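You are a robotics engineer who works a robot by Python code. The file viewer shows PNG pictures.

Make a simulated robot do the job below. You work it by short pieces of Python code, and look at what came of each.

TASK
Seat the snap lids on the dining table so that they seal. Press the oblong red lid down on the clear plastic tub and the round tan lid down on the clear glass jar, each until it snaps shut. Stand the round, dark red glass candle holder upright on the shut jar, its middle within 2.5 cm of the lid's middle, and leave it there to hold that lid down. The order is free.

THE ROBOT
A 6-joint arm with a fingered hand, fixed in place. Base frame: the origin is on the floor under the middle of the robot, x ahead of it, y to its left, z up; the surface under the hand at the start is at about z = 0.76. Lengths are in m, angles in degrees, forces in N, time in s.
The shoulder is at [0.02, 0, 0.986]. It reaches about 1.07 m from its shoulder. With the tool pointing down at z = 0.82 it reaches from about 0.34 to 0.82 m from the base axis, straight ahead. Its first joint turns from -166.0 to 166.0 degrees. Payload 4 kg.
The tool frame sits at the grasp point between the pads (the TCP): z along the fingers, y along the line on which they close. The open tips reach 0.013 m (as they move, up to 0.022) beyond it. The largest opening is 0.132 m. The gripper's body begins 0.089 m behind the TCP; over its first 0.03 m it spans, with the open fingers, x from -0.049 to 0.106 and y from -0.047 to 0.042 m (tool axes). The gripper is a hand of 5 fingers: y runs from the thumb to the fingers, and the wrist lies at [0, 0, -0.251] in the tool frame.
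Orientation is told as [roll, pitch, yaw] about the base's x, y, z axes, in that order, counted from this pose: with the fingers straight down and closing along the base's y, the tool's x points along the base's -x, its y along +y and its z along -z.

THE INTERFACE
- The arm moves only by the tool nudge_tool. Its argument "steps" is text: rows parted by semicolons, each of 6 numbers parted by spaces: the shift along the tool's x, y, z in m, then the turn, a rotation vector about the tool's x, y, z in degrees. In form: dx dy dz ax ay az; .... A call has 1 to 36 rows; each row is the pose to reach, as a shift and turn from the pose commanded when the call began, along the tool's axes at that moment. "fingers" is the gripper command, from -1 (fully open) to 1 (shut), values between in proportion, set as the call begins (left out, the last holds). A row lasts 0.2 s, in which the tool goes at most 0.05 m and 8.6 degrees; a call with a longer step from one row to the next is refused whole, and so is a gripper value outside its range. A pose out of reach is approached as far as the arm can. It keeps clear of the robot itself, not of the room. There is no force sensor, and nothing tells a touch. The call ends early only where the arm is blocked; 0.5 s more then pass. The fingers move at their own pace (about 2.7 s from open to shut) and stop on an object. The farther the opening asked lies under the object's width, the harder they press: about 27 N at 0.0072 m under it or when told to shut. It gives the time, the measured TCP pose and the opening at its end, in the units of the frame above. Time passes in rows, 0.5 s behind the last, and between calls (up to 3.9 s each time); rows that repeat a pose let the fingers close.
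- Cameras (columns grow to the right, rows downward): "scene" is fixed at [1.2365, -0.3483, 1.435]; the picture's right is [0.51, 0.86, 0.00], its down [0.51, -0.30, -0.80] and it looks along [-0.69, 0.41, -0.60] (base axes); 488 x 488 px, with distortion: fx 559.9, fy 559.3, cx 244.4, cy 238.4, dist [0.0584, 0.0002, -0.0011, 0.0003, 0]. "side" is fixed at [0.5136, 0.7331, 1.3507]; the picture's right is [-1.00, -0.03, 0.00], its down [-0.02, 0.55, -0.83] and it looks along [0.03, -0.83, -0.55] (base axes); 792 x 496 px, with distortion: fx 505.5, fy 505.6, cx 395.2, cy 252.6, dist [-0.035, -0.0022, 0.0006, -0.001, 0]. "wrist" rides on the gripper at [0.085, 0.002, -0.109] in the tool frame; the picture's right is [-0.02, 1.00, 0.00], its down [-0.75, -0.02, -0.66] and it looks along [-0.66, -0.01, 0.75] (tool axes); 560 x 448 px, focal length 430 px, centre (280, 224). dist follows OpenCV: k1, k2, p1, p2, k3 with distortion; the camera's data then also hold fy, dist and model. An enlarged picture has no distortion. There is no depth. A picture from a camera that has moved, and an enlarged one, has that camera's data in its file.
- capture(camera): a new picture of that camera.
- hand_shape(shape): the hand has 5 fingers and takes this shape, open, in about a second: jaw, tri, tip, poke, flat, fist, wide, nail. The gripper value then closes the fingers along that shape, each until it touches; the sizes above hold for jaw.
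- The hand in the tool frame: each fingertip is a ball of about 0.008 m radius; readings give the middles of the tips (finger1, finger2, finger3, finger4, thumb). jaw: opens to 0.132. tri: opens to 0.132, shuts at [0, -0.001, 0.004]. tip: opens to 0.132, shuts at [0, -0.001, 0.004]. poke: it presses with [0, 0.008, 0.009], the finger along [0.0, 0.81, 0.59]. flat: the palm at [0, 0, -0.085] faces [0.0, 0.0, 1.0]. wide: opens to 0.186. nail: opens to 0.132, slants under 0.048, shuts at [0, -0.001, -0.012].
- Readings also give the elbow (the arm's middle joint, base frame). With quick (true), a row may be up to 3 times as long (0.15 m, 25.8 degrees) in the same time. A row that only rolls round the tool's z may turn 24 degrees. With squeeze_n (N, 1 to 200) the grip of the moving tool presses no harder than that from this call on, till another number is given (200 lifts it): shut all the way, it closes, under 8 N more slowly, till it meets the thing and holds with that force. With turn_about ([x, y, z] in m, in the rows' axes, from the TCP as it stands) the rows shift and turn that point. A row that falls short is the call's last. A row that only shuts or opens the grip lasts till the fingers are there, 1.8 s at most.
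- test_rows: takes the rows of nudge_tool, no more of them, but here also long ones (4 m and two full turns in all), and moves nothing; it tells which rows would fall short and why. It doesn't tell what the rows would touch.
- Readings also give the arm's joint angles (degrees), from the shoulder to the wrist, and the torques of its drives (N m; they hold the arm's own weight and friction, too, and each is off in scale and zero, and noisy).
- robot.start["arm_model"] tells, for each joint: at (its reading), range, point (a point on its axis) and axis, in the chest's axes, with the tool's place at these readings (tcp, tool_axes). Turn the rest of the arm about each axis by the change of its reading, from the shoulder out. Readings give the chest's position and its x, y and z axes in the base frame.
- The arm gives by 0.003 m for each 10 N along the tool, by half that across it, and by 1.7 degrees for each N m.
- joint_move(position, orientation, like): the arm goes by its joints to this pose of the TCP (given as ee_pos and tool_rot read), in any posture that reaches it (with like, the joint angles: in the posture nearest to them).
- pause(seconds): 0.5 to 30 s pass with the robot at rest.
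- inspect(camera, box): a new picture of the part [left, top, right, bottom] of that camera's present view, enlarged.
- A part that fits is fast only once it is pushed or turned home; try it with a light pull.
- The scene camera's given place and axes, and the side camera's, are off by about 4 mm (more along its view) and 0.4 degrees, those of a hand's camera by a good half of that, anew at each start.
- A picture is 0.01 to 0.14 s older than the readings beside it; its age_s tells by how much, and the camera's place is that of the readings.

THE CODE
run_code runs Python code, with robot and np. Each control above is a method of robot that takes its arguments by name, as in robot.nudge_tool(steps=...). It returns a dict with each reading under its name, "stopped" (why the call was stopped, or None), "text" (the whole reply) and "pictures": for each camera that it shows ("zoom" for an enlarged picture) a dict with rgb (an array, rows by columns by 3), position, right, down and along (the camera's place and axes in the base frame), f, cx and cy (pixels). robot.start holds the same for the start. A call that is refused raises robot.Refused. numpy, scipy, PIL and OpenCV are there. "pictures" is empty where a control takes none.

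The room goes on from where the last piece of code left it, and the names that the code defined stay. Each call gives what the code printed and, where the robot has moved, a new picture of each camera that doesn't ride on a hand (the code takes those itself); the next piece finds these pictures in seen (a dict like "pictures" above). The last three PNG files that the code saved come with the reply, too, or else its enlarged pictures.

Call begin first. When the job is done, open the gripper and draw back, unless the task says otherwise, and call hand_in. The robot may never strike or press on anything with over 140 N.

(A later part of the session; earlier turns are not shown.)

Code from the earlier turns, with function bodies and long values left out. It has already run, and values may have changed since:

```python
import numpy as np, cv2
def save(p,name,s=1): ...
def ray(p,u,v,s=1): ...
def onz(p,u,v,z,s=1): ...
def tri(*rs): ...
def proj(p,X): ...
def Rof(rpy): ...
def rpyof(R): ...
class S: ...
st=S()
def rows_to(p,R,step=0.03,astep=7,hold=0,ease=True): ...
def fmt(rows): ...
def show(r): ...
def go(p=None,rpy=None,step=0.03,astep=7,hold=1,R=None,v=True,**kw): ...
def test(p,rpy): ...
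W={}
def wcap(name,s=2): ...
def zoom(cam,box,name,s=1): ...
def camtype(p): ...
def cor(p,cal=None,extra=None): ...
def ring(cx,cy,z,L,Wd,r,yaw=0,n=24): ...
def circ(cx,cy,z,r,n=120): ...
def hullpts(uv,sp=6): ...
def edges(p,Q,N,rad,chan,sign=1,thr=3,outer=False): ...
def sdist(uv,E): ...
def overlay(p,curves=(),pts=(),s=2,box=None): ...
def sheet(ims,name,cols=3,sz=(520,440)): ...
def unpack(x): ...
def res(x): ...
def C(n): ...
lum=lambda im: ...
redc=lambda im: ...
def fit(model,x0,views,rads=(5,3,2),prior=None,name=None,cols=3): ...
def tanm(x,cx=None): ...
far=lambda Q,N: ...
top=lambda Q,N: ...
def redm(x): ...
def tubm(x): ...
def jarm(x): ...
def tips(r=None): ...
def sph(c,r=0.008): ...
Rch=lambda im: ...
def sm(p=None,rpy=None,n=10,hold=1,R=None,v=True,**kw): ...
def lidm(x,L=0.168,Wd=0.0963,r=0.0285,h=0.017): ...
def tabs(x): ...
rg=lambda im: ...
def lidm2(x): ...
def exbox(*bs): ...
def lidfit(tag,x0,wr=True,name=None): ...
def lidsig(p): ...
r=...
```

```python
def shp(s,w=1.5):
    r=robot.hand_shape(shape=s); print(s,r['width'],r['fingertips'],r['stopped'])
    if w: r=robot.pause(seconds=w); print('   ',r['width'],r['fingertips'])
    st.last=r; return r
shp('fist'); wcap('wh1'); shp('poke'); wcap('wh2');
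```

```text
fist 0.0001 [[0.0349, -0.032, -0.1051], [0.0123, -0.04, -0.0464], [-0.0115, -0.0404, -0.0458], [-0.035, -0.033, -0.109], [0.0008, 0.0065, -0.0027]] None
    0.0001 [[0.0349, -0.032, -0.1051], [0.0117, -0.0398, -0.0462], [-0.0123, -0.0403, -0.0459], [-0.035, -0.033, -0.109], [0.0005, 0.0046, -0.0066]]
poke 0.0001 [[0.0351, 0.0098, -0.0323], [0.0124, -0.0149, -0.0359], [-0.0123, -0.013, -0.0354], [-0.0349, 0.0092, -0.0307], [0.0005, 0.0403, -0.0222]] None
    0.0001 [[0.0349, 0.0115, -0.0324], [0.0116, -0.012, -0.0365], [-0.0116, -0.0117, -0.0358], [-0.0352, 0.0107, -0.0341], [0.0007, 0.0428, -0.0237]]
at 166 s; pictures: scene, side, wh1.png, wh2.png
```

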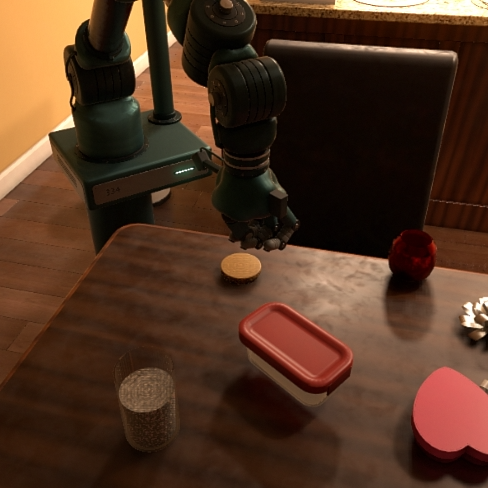

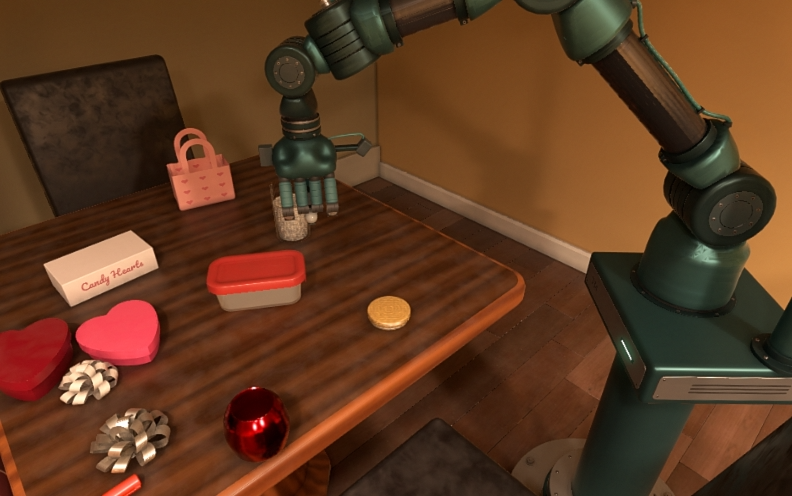

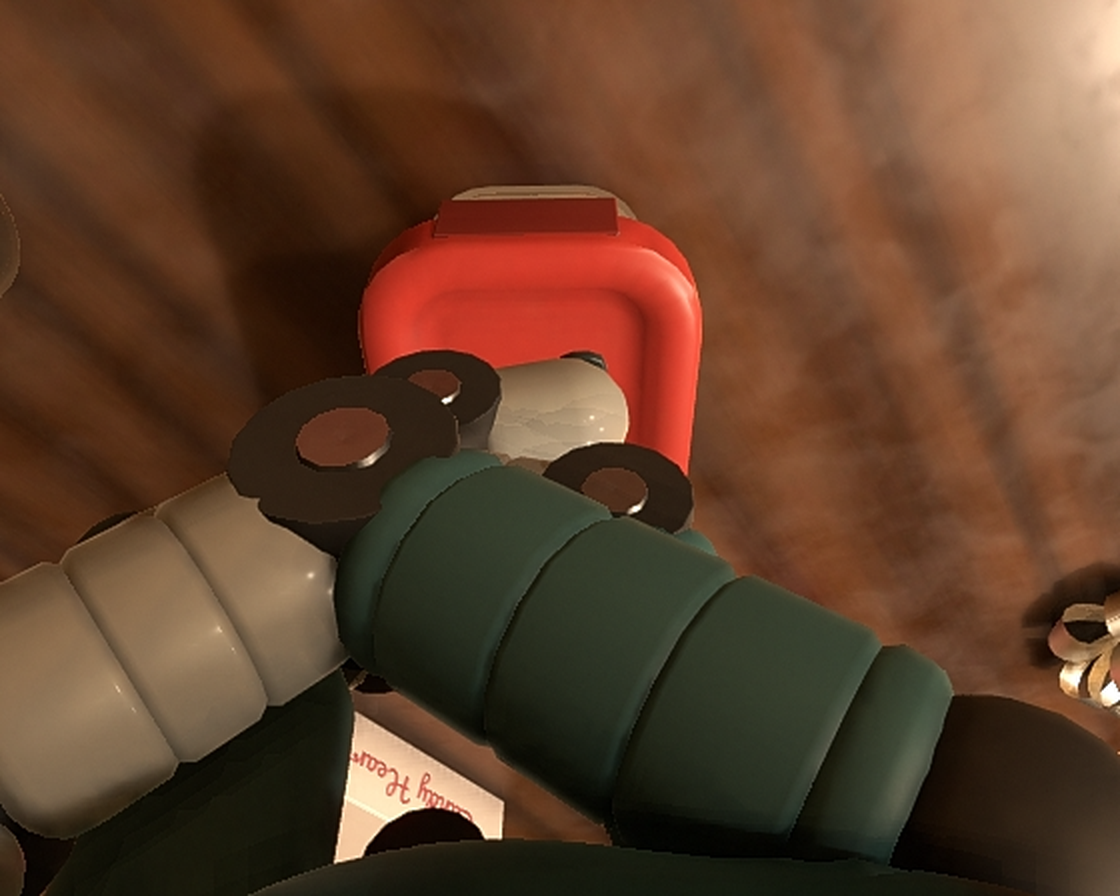

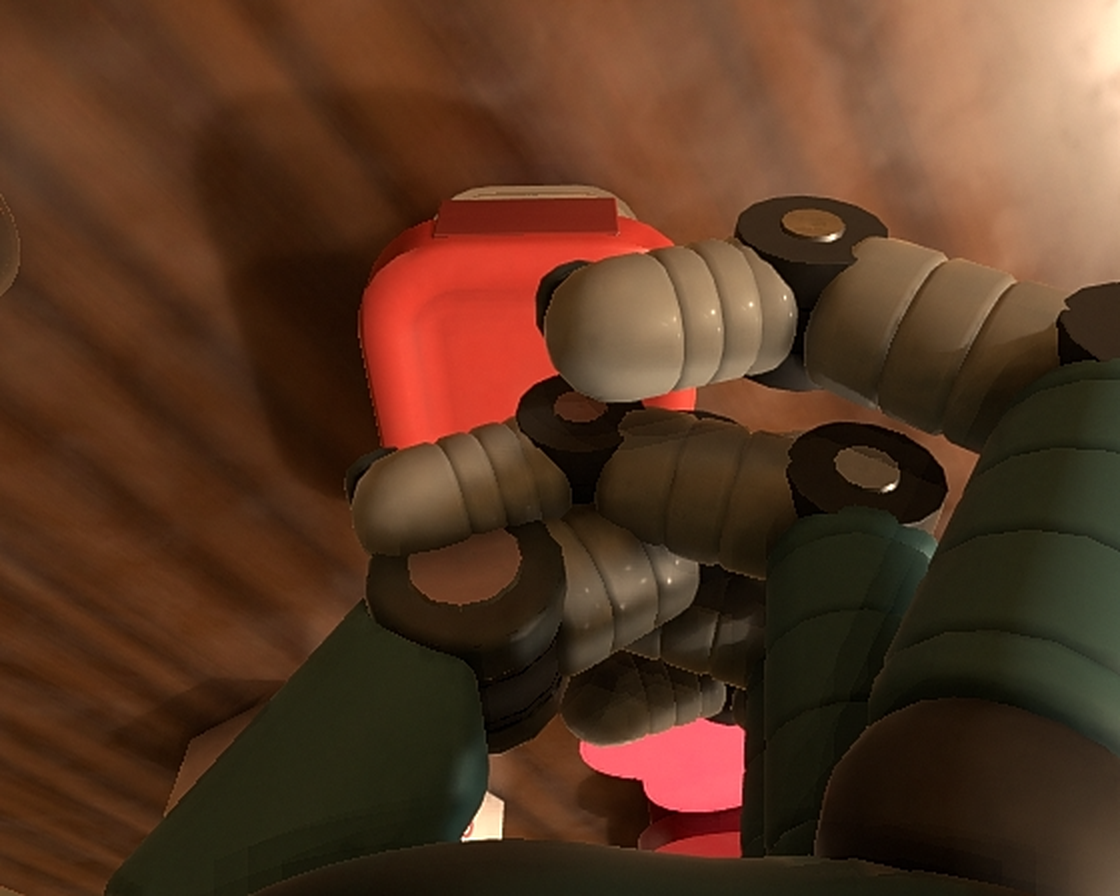

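```python
def ft(r): 
    f=np.array(r['fingertips']); return 'w %.4f f1 %s f2 %s f3 %s th %s'%(r['width'],f[0,1:],f[1,1:],f[2,1:],f[4,1:])
def free(r):
    f=np.array(r['fingertips']); return f[1,1]>f[4,1]+0.01 and f[2,1]>f[4,1]+0.01
for i in range(4):
    r=robot.pause(seconds=3); print(ft(r))
for s in ('tri','nail','jaw'):
    r=robot.hand_shape(shape=s); print(s,ft(r))
    for i in range(2):
        r=robot.pause(seconds=3); print('   ',ft(r))
    st.last=r
    if free(r): break
```

```text
w 0.0001 f1 [ 0.0115 -0.0324] f2 [-0.0126 -0.0362] f3 [-0.0117 -0.0358] th [ 0.0428 -0.0237]
w 0.0001 f1 [ 0.0115 -0.0324] f2 [-0.0126 -0.0362] f3 [-0.0117 -0.0358] th [ 0.0428 -0.0237]
w 0.0001 f1 [ 0.0115 -0.0324] f2 [-0.0126 -0.0362] f3 [-0.0106 -0.0356] th [ 0.0428 -0.0237]
w 0.0001 f1 [ 0.0115 -0.0324] f2 [-0.0126 -0.0362] f3 [-0.0106 -0.0356] th [ 0.0428 -0.0237]
tri w 0.0001 f1 [ 0.0963 -0.0069] f2 [-0.0227 -0.0056] f3 [-0.0218 -0.0048] th [ 0.0226 -0.0042]
    w 0.0001 f1 [ 0.1024 -0.0124] f2 [-0.0246 -0.0038] f3 [-0.023 -0.004] th [ 0.0219 -0.0048]
    w 0.0001 f1 [ 0.1024 -0.0124] f2 [-0.0246 -0.0038] f3 [-0.023 -0.004] th [ 0.0213 -0.0045]
nail w 0.0001 f1 [ 0.1024 -0.0124] f2 [-0.0236 -0.0033] f3 [-0.023 -0.004] th [ 0.0218 -0.0046]
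    w 0.0581 f1 [ 0.1024 -0.0124] f2 [-0.0245 -0.0048] f3 [-0.023 -0.004] th [ 0.0209 -0.0042]
    w 0.0581 f1 [ 0.1024 -0.0124] f2 [-0.0231 -0.0046] f3 [-0.023 -0.004] th [ 0.0179 -0.0008]
jaw w 0.0206 f1 [0.0747 0.0046] f2 [-0.0231 -0.0046] f3 [-0.0227 -0.0029] th [ 0.0188 -0.0027]
    w 0.0206 f1 [0.0735 0.0053] f2 [-0.0231 -0.0046] f3 [-0.0228 -0.0036] th [ 0.0184 -0.0004]
    w 0.0206 f1 [0.0735 0.0053] f2 [-0.0231 -0.0046] f3 [-0.0228 -0.0036] th [ 0.0184 -0.0004]
at 200 s; pictures: scene, side
```

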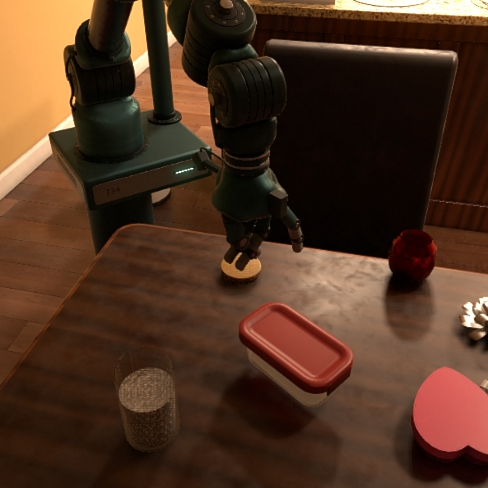

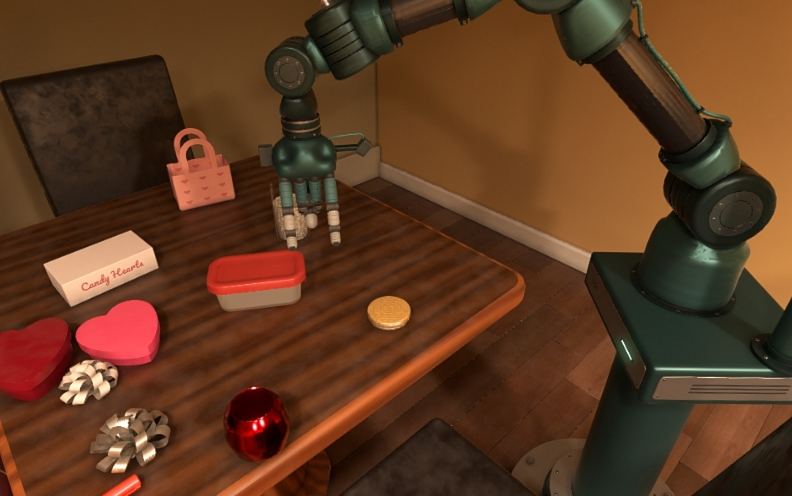

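```python
wcap('wh')
r=sm([0.66,0.05,0.95],[0,0,-80],n=22); print(ft(r))
q=proj(C('za25')|{},st.p)
sp=cor(seen['side']); uv=proj(sp,st.p+[0,0,0.04])[0]; print(uv)
zoom('side',[uv[0]-70,uv[1]-50,uv[0]+70,uv[1]+50],'zh',1.4);
```

```text
t 208.0 pos [0.6594, 0.0504, 0.9501] rot [0.1, 0.0, -79.8] w 0.0206 stop None | err mm [-0.6  0.4  0.1] 
  q [-4.5, 36.7, 0.0, 79.9, 0.1, 63.3, -5.8] tq [0.21, -28.24, 1.16, -9.24, -0.01, -0.06, -0.04]
w 0.0206 f1 [0.0735 0.0053] f2 [-0.0231 -0.0046] f3 [-0.0228 -0.0036] th [ 0.0208 -0.0036]
[312.3241 200.301 ]
at 208 s; pictures: scene, side, wh.png, zh.png
```

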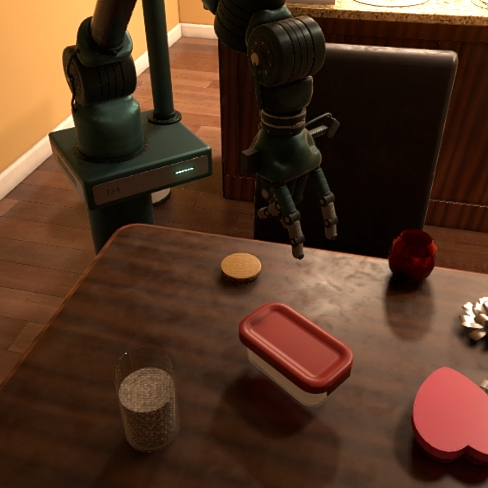

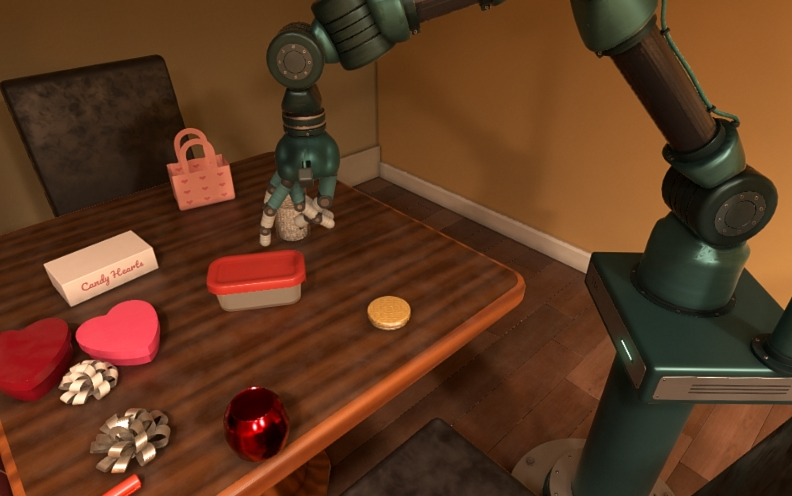

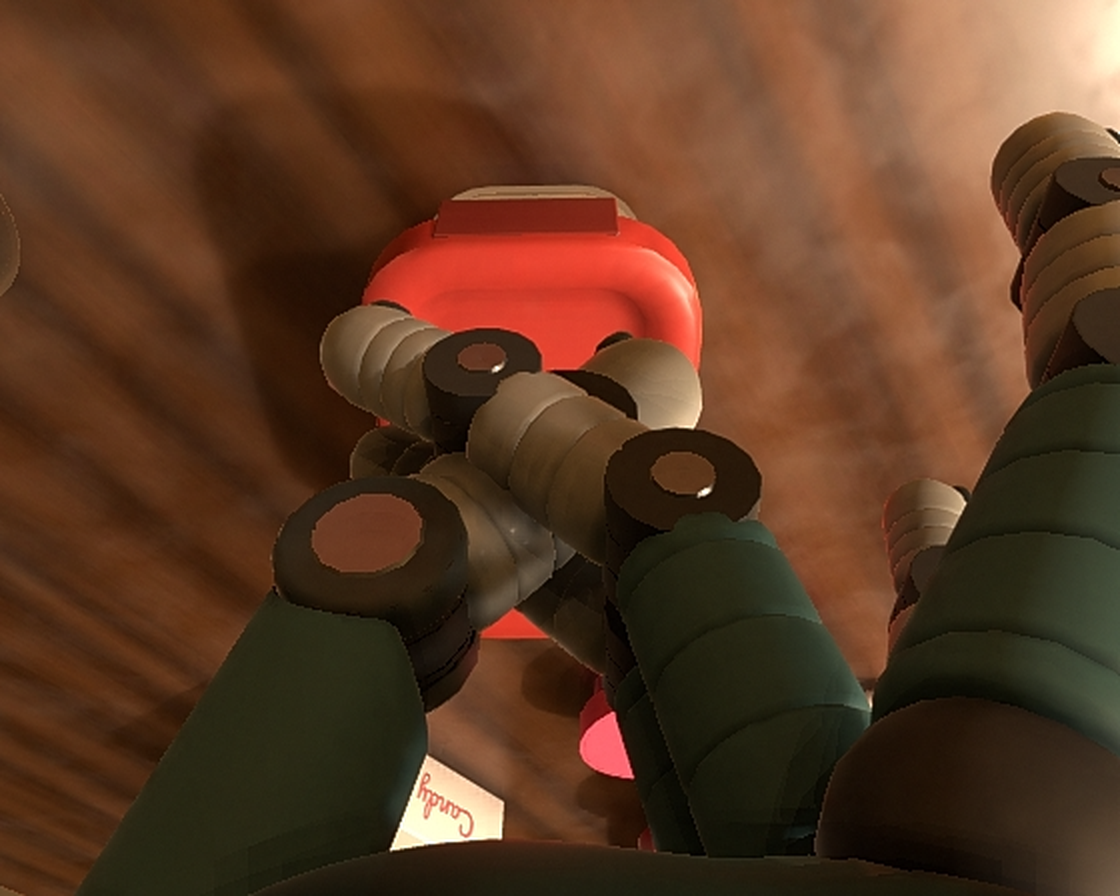

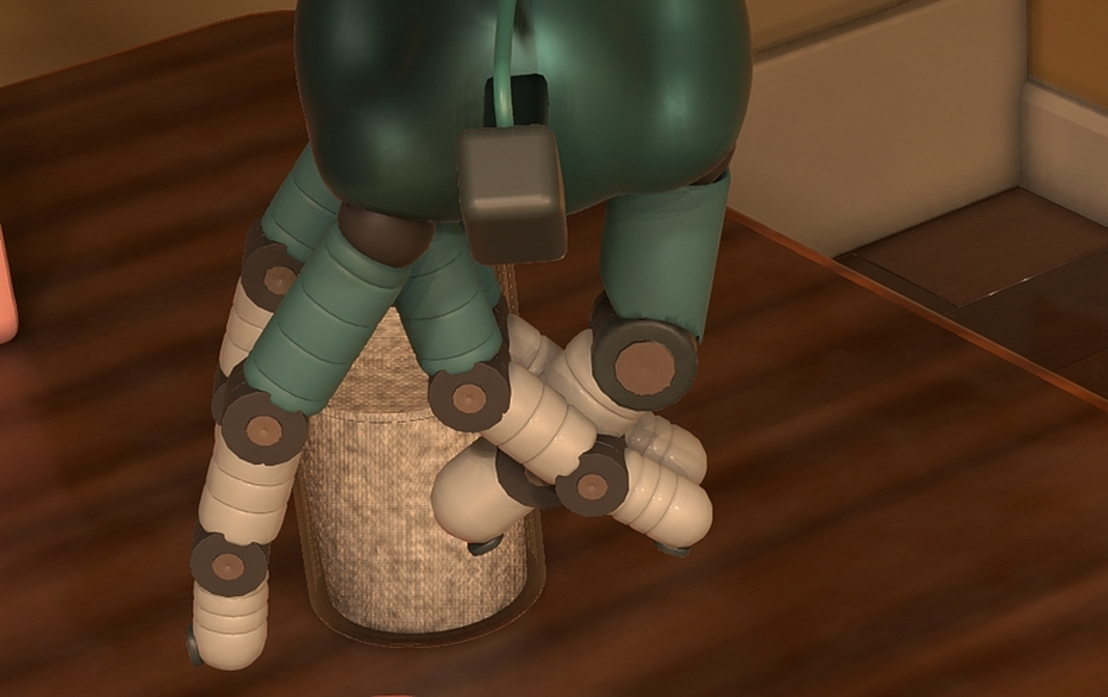

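```python
wcap('wa')
r=sm(n=1,hold=1,fingers=-1,squeeze_n=200,v=False); print(ft(r))
for i in range(3):
    r=robot.pause(seconds=10); print(ft(r)); wcap('wb%d'%i)
sheet([W[n]['rgb'][120:400,100:420] for n in('wa','wb0','wb1','wb2')],'o1.png',cols=2,sz=(640,560))
```

```text
w 0.0206 f1 [0.0735 0.0053] f2 [-0.0231 -0.0046] f3 [-0.0228 -0.0036] th [ 0.0183 -0.0022]
w 0.0206 f1 [0.0735 0.0053] f2 [-0.0231 -0.0046] f3 [-0.0228 -0.0036] th [ 0.0166 -0.0009]
w 0.0206 f1 [0.0735 0.0053] f2 [-0.0229 -0.0031] f3 [-0.0228 -0.0036] th [ 0.0167 -0.0019]
w 0.0206 f1 [0.0735 0.0053] f2 [-0.0229 -0.0031] f3 [-0.023  -0.0026] th [ 0.0182 -0.0019]
at 244 s; pictures: scene, side, wb1.png, wb2.png, o1.png
```

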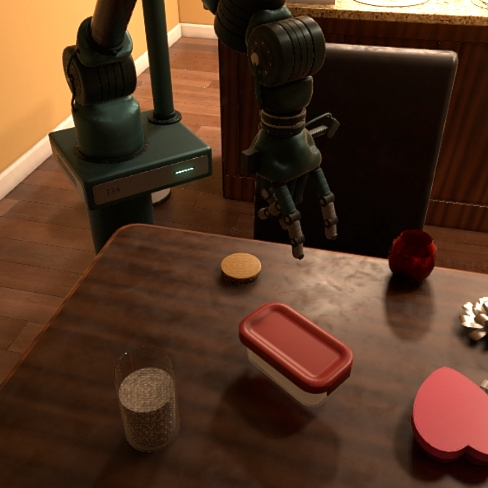

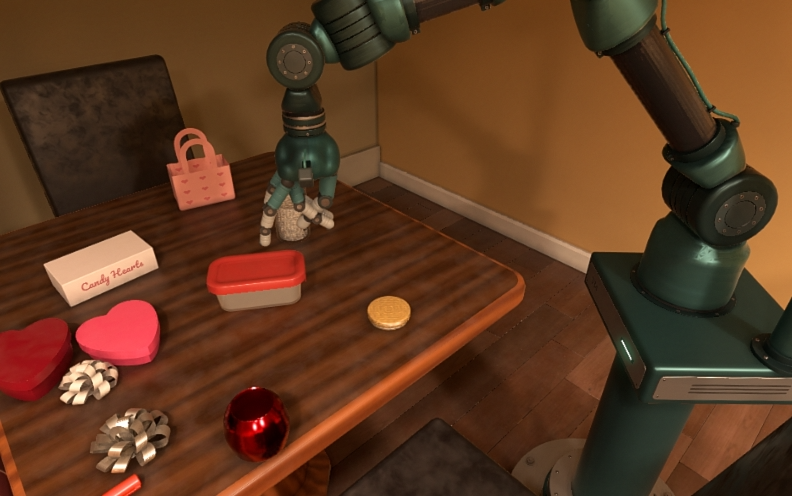

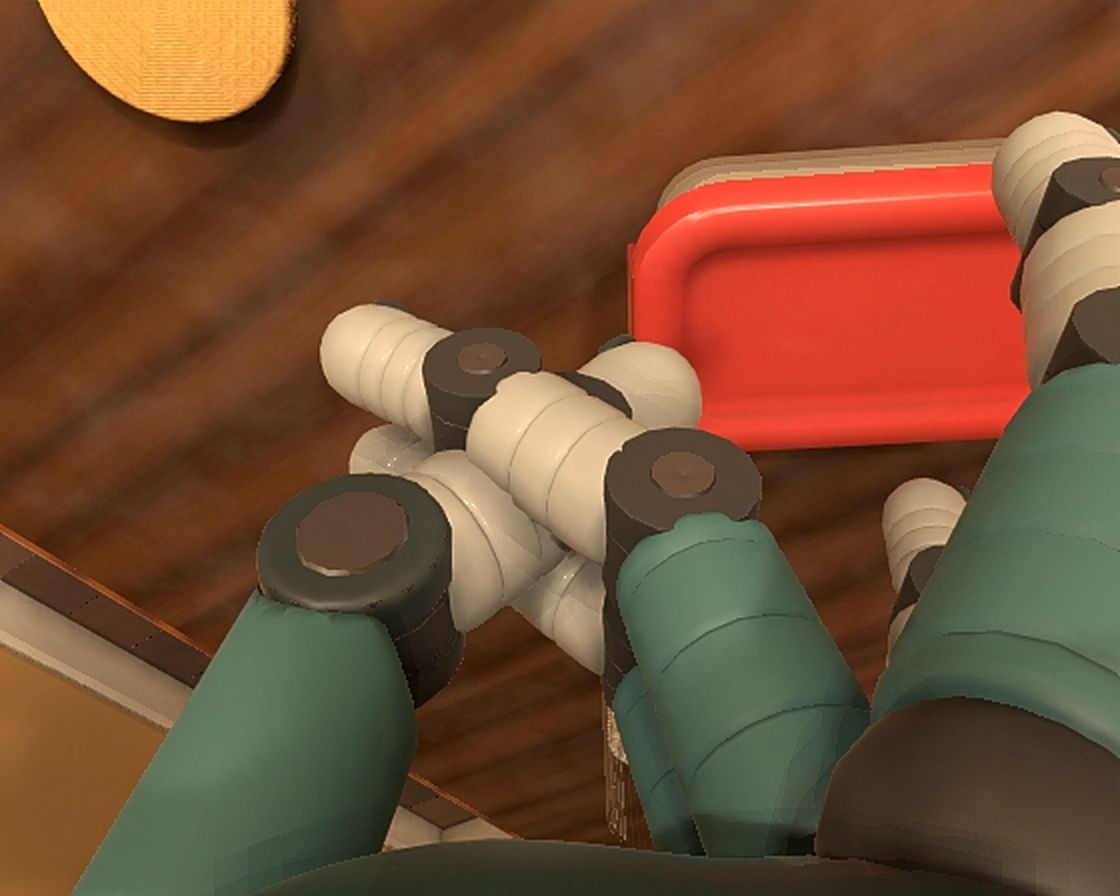

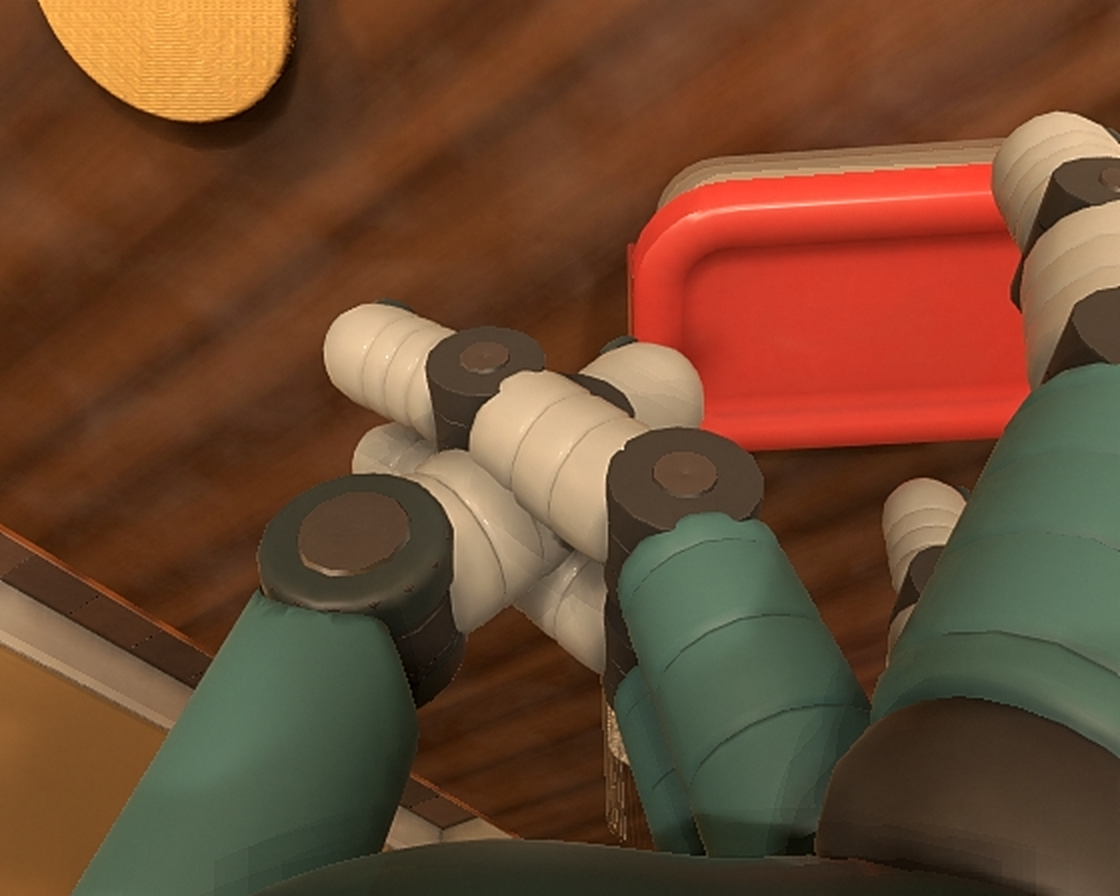

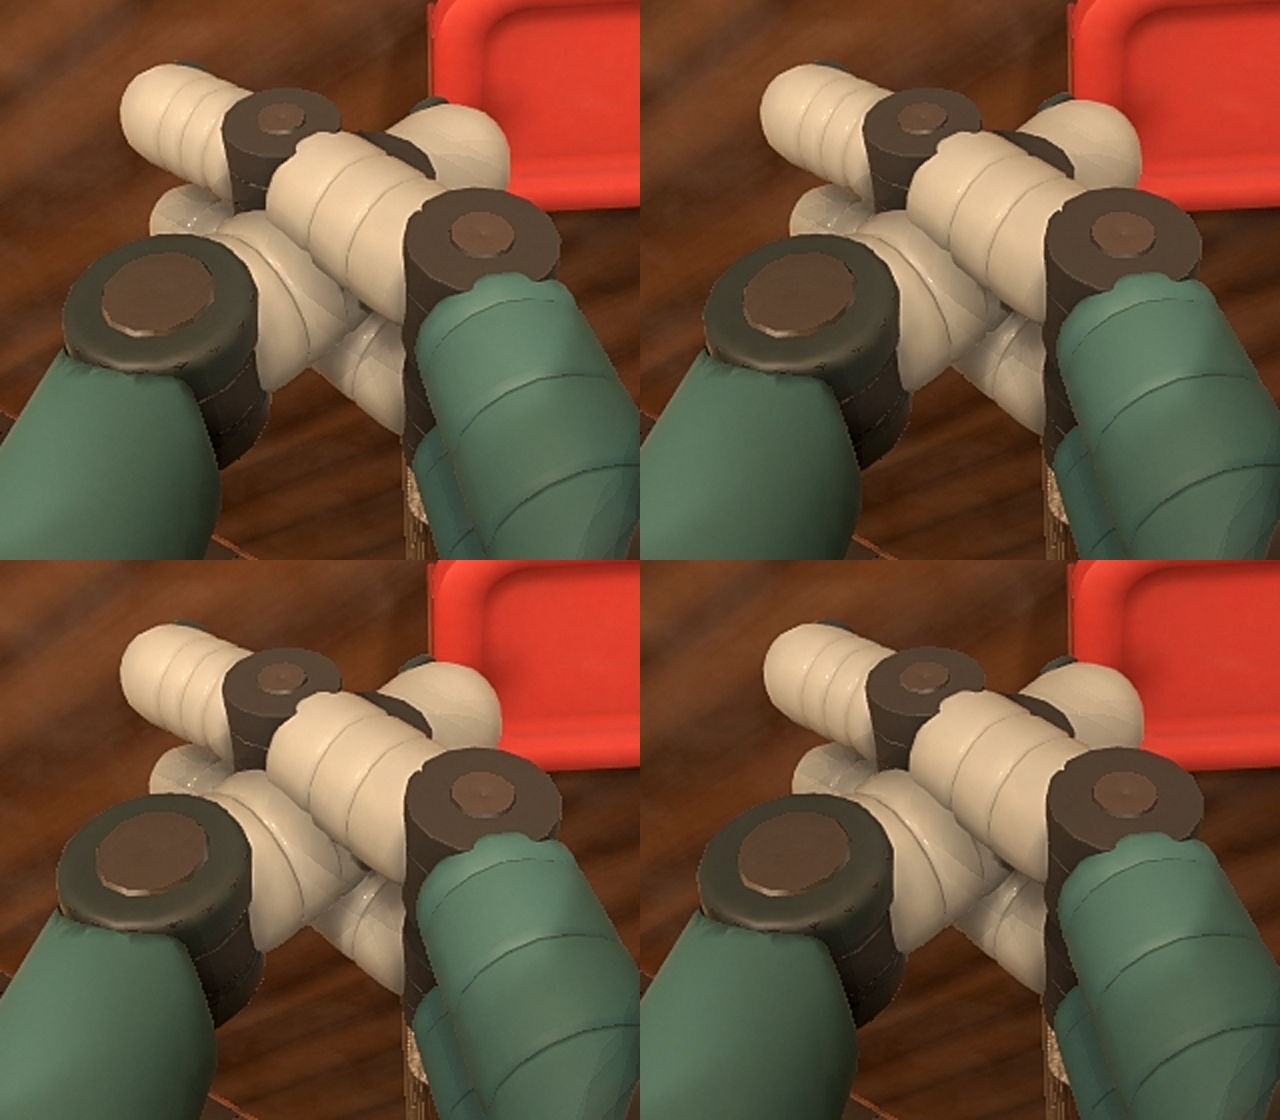

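```python
def seq(*ss):
    for s in ss:
        if isinstance(s,str): r=robot.hand_shape(shape=s); st.last=r
        else: r=sm(n=1,hold=12,fingers=s,v=False)
        print('  %-5s'%s,ft(r))
    return r
for ss in (('fist','jaw'),('fist','wide'),('fist','nail'),('fist','flat','jaw')):
    r=seq(*ss); r=robot.pause(seconds=1); print('->',ft(r))
    if free(r): break
```

```text
fist  w 0.0000 f1 [-0.0321 -0.1062] f2 [-0.0357 -0.0432] f3 [-0.0359 -0.0442] th [ 0.0286 -0.0192]
  jaw   w 0.0208 f1 [0.0573 0.0109] f2 [-0.0313 -0.0099] f3 [-0.0304 -0.0092] th [ 0.0199 -0.0029]
-> w 0.0207 f1 [0.0746 0.0047] f2 [-0.0313 -0.0099] f3 [-0.0304 -0.0092] th [ 0.0199 -0.0039]
  fist  w 0.0000 f1 [-0.033  -0.1052] f2 [-0.037  -0.0492] f3 [-0.0366 -0.0493] th [ 0.0314 -0.0214]
  wide  w 0.0227 f1 [0.0772 0.003 ] f2 [-0.034  -0.0106] f3 [-0.0336 -0.0094] th [ 0.0201 -0.0051]
-> w 0.0345 f1 [ 0.1025 -0.0124] f2 [-0.0331 -0.0082] f3 [-0.0316 -0.007 ] th [ 0.0194 -0.0055]
  fist  w 0.0002 f1 [-0.033  -0.1053] f2 [-0.0341 -0.0569] f3 [-0.035  -0.0554] th [ 0.0317 -0.0215]
  nail  w 0.0582 f1 [0.0831 0.0023] f2 [-0.0354 -0.014 ] f3 [-0.0362 -0.0154] th [0.0174 0.0004]
-> w 0.0582 f1 [ 0.1037 -0.0131] f2 [-0.0354 -0.014 ] f3 [-0.0364 -0.0129] th [ 0.0187 -0.0014]
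  fist  w 0.0000 f1 [-0.0328 -0.105 ] f2 [-0.0343 -0.0635] f3 [-0.033  -0.0649] th [ 0.0329 -0.0214]
  flat  w 0.1260 f1 [0.004  0.0116] f2 [-0.032  -0.0068] f3 [-0.0309 -0.0061] th [ 0.0286 -0.0037]
  jaw   w 0.0208 f1 [0.07   0.0075] f2 [-0.0369 -0.0129] f3 [-0.0369 -0.0129] th [ 0.0194 -0.0009]
-> w 0.0210 f1 [0.0746 0.0055] f2 [-0.0361 -0.0132] f3 [-0.036  -0.0138] th [ 0.0186 -0.0003]
at 261 s; pictures: scene, side
```

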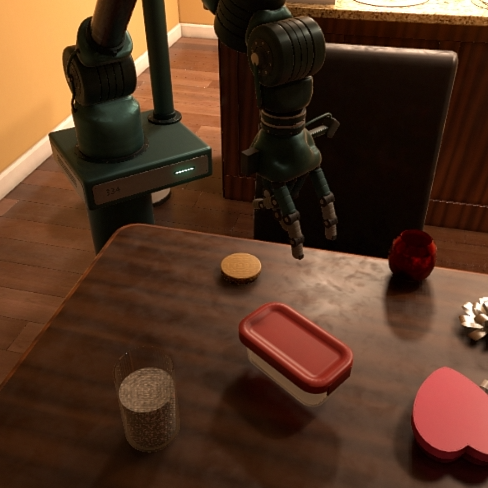

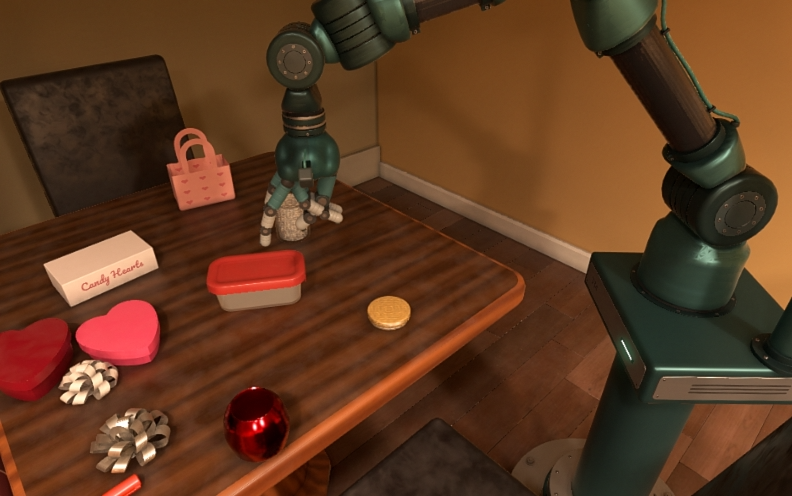

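```python
def seq(*ss,v=False):
    for s in ss:
        if isinstance(s,str): r=robot.hand_shape(shape=s); st.last=r
        else: r=sm(n=1,hold=12,fingers=s,v=False)
        if v: print('  %-5s'%s,ft(r))
    return r
def depth(r):
    f=np.array(r['fingertips']); return round(float(f[4,1]-(f[1,1]+f[2,1])/2),4)
for ss in (('flat','jaw'),('flat','jaw'),('wide','flat','jaw'),('flat','wide','jaw'),('poke','jaw'),('poke','jaw'),(1,-1),('nail',1,'jaw')):
    r=seq(*ss,v=True); print(ss,'-> depth',depth(r))
    if free(r): break
```

```text
flat  w 0.0000 f1 [0.016  0.0154] f2 [-0.0306 -0.0041] f3 [-0.0278 -0.0025] th [ 0.0282 -0.0051]
  jaw   w 0.0209 f1 [0.0703 0.0067] f2 [-0.0349 -0.0107] f3 [-0.0364 -0.0125] th [0.0187 0.0008]
('flat', 'jaw') -> depth 0.0544
  flat  w 0.0000 f1 [0.0187 0.0156] f2 [-0.0294 -0.0033] f3 [-0.0314 -0.0051] th [ 0.0246 -0.002 ]
  jaw   w 0.0207 f1 [0.0676 0.008 ] f2 [-0.0364 -0.0139] f3 [-0.0371 -0.0129] th [0.0183 0.0008]
('flat', 'jaw') -> depth 0.0551
  wide  w 0.0346 f1 [ 0.1007 -0.0107] f2 [-0.0356 -0.0091] f3 [-0.0356 -0.0104] th [ 0.0194 -0.0028]
  flat  w 0.0001 f1 [0.016  0.0141] f2 [-0.0308 -0.0061] f3 [-0.0307 -0.0051] th [ 0.0254 -0.002 ]
  jaw   w 0.0209 f1 [0.0686 0.0083] f2 [-0.0359 -0.0129] f3 [-0.0363 -0.0113] th [0.017  0.0021]
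('wide', 'flat', 'jaw') -> depth 0.0531
  flat  w 0.0000 f1 [0.0108 0.014 ] f2 [-0.0319 -0.0062] f3 [-0.0294 -0.0041] th [ 0.0261 -0.0015]
  wide  w 0.0338 f1 [ 0.0997 -0.0106] f2 [-0.0369 -0.0105] f3 [-0.036  -0.0103] th [ 0.0191 -0.0003]
  jaw   w 0.0210 f1 [0.0744 0.0045] f2 [-0.0377 -0.0142] f3 [-0.0383 -0.0136] th [ 0.0191 -0.0003]
('flat', 'wide', 'jaw') -> depth 0.0571
  poke  w 0.0001 f1 [ 0.0093 -0.031 ] f2 [-0.0236 -0.0506] f3 [-0.0227 -0.0509] th [ 0.0409 -0.0215]
  jaw   w 0.0200 f1 [0.068  0.0071] f2 [-0.0342 -0.0116] f3 [-0.0352 -0.012 ] th [ 0.0234 -0.0026]
('poke', 'jaw') -> depth 0.0581
  poke  w 0.0001 f1 [ 0.0083 -0.0312] f2 [-0.0207 -0.0505] f3 [-0.0219 -0.0499] th [ 0.0426 -0.0228]
  jaw   w 0.0202 f1 [0.0685 0.0066] f2 [-0.0296 -0.0092] f3 [-0.0307 -0.0102] th [ 0.0261 -0.0056]
('poke', 'jaw') -> depth 0.0563
  1     w 0.0000 f1 [0.0074 0.0056] f2 [-0.0361 -0.0197] f3 [-0.0362 -0.0202] th [ 0.0305 -0.0181]
  -1    w 0.0209 f1 [0.0733 0.0052] f2 [-0.0317 -0.009 ] f3 [-0.0328 -0.0093] th [ 0.0242 -0.005 ]
(1, -1) -> depth 0.0565
  nail  w 0.0580 f1 [ 0.0993 -0.0088] f2 [-0.0317 -0.009 ] f3 [-0.0328 -0.0093] th [ 0.0242 -0.005 ]
  1     w 0.0000 f1 [ 0.1025 -0.0123] f2 [-0.0344 -0.0361] f3 [-0.0363 -0.0356] th [ 0.0293 -0.0334]
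  jaw   w 0.0210 f1 [0.0767 0.0049] f2 [-0.0227 -0.0039] f3 [-0.0286 -0.0069] th [ 0.0267 -0.0098]
('nail', 1, 'jaw') -> depth 0.0524
at 302 s; pictures: scene, side
```

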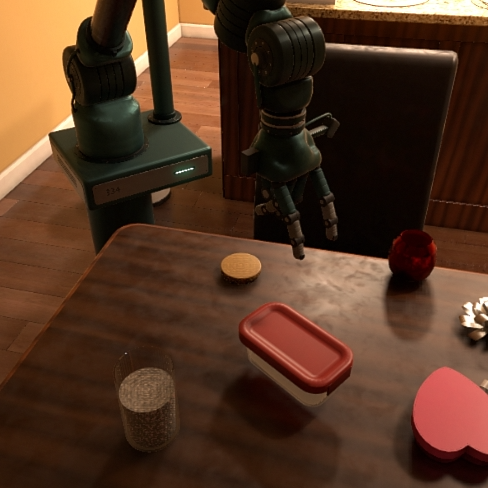

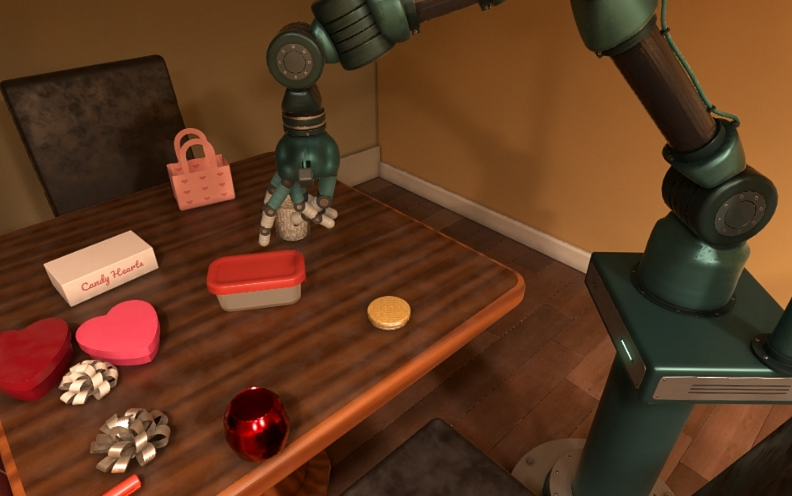

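```python
seq('nail')
for i in range(5):
    r=seq(1,-1,v=True); print('-> depth',depth(r))
    if free(r): break
r=seq('jaw',v=True); wcap('wa'); zoom('side',[uv[0]-70,uv[1]-50,uv[0]+70,uv[1]+50],'zh',1.4);
```

```text
1     w 0.0000 f1 [ 0.102 -0.012] f2 [-0.0272 -0.029 ] f3 [-0.0347 -0.0327] th [ 0.0281 -0.0332]
  -1    w 0.0000 f1 [ 0.102 -0.012] f2 [-0.0164  0.0004] f3 [-0.0242 -0.0035] th [ 0.0228 -0.0065]
-> depth 0.0431
  1     w 0.0000 f1 [ 0.102 -0.012] f2 [-0.0242 -0.0247] f3 [-0.0329 -0.0311] th [ 0.0264 -0.0301]
  -1    w 0.0501 f1 [ 0.102 -0.012] f2 [-0.0138  0.0021] f3 [-0.0231 -0.0029] th [ 0.0227 -0.0055]
-> depth 0.0412
  1     w 0.0001 f1 [ 0.102 -0.012] f2 [-0.0125 -0.0189] f3 [-0.0305 -0.03  ] th [ 0.0253 -0.0336]
  -1    w 0.0280 f1 [ 0.102 -0.012] f2 [0.0091 0.0104] f3 [-0.0175  0.0006] th [ 0.0287 -0.0169]
-> depth 0.0329
  1     w 0.0000 f1 [ 0.102 -0.012] f2 [-0.0057 -0.0173] f3 [-0.0282 -0.0268] th [ 0.0252 -0.0284]
  -1    w 0.0413 f1 [ 0.102 -0.012] f2 [0.0076 0.0096] f3 [-0.0144  0.0014] th [ 0.028  -0.0162]
-> depth 0.0314
  1     w 0.0000 f1 [ 0.102 -0.012] f2 [-0.0054 -0.017 ] f3 [-0.0256 -0.0264] th [ 0.0239 -0.0283]
  -1    w 0.0415 f1 [ 0.102 -0.012] f2 [0.0083 0.0093] f3 [0.0062 0.0098] th [ 0.0263 -0.0158]
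-> depth 0.0191
  jaw   w 0.0211 f1 [0.0735 0.0058] f2 [0.0068 0.0097] f3 [0.0063 0.0091] th [ 0.0263 -0.0158]
at 385 s; pictures: scene, side, wa.png, zh.png
```

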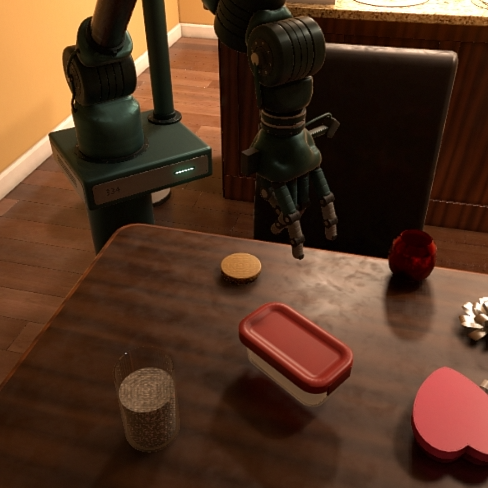

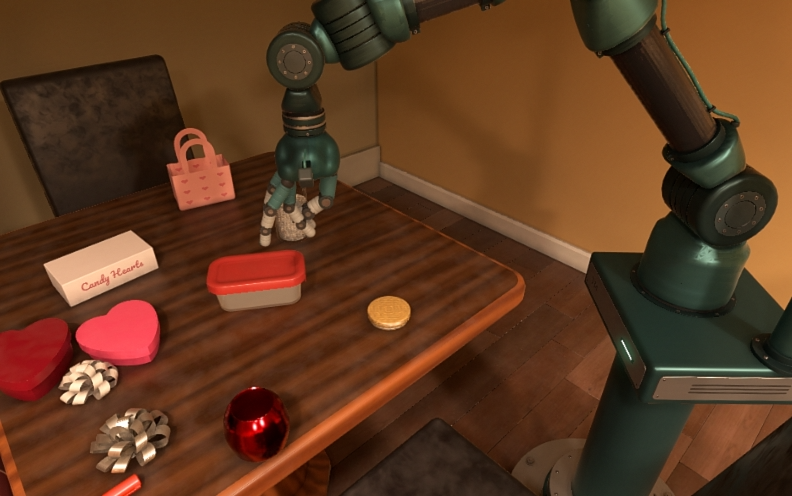

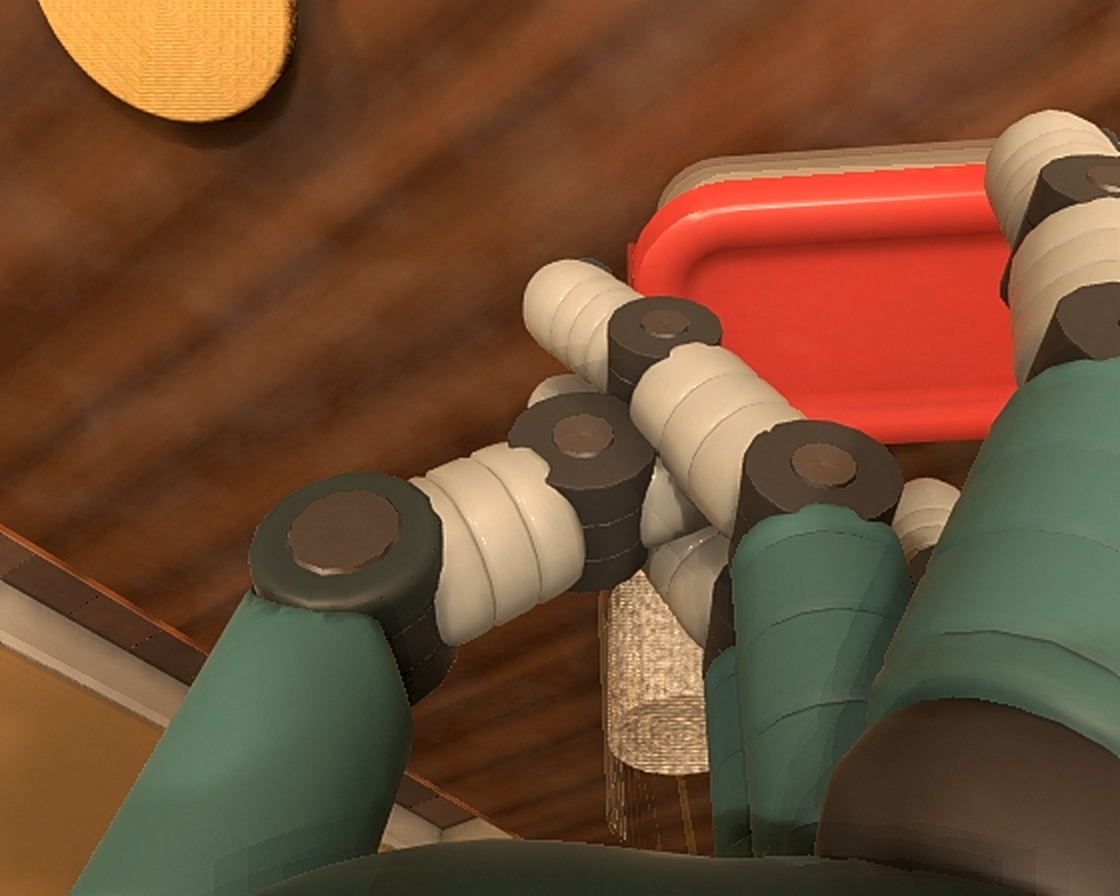

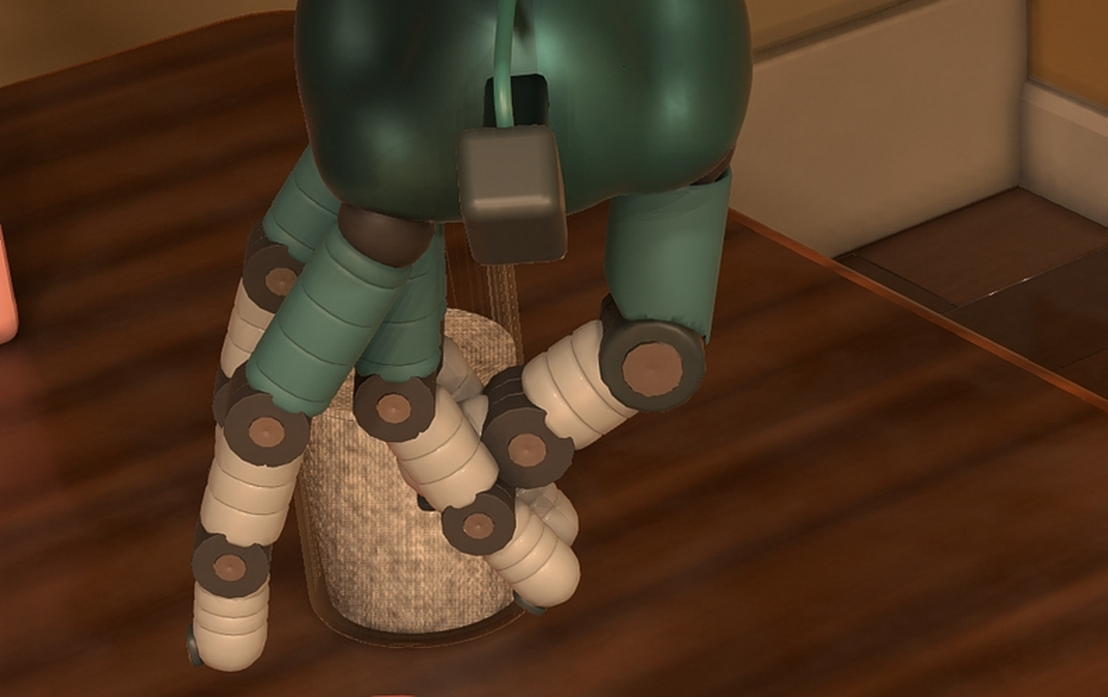

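```python
seq('nail')
for i in range(5):
    r=seq(1,-1,v=True); print('-> depth',depth(r))
    if free(r): break
r=seq('jaw',v=True); wcap('wa'); zoom('side',[uv[0]-70,uv[1]-50,uv[0]+70,uv[1]+50],'zh',1.4);
```

```text
1     w 0.0000 f1 [ 0.1024 -0.0119] f2 [-0.0112 -0.0169] f3 [-0.0112 -0.0173] th [ 0.0166 -0.0257]
  -1    w 0.0281 f1 [ 0.1024 -0.0119] f2 [0.005  0.0084] f3 [0.0036 0.0087] th [ 0.0234 -0.0163]
-> depth 0.0191
  1     w 0.0001 f1 [ 0.1024 -0.0119] f2 [-0.0108 -0.0172] f3 [-0.0106 -0.0173] th [ 0.0162 -0.0233]
  -1    w 0.0281 f1 [ 0.1024 -0.0119] f2 [0.0024 0.008 ] f3 [0.0025 0.0076] th [ 0.0222 -0.0162]
-> depth 0.0198
  1     w 0.0000 f1 [ 0.1024 -0.0119] f2 [-0.0107 -0.0166] f3 [-0.011  -0.0173] th [ 0.014  -0.0244]
  -1    w 0.0281 f1 [ 0.1024 -0.0119] f2 [0.0055 0.0077] f3 [0.0063 0.0079] th [ 0.0231 -0.0135]
-> depth 0.0172
  1     w 0.0001 f1 [ 0.1024 -0.0119] f2 [-0.0073 -0.0144] f3 [-0.0072 -0.014 ] th [ 0.0127 -0.0205]
  -1    w 0.0279 f1 [ 0.1024 -0.0119] f2 [0.0029 0.0061] f3 [0.0032 0.006 ] th [ 0.0181 -0.01  ]
-> depth 0.0151
  1     w 0.0000 f1 [ 0.1024 -0.0119] f2 [-0.0046 -0.0155] f3 [-0.0044 -0.0155] th [ 0.0075 -0.0211]
  -1    w 0.0280 f1 [ 0.1024 -0.0119] f2 [0.0018 0.0048] f3 [0.0015 0.0039] th [ 0.0112 -0.004 ]
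-> depth 0.0095
  jaw   w 0.0236 f1 [0.0752 0.0051] f2 [0.0011 0.0047] f3 [0.0015 0.0042] th [ 0.0112 -0.004 ]
at 468 s; pictures: scene, side, wa.png, zh.png
```

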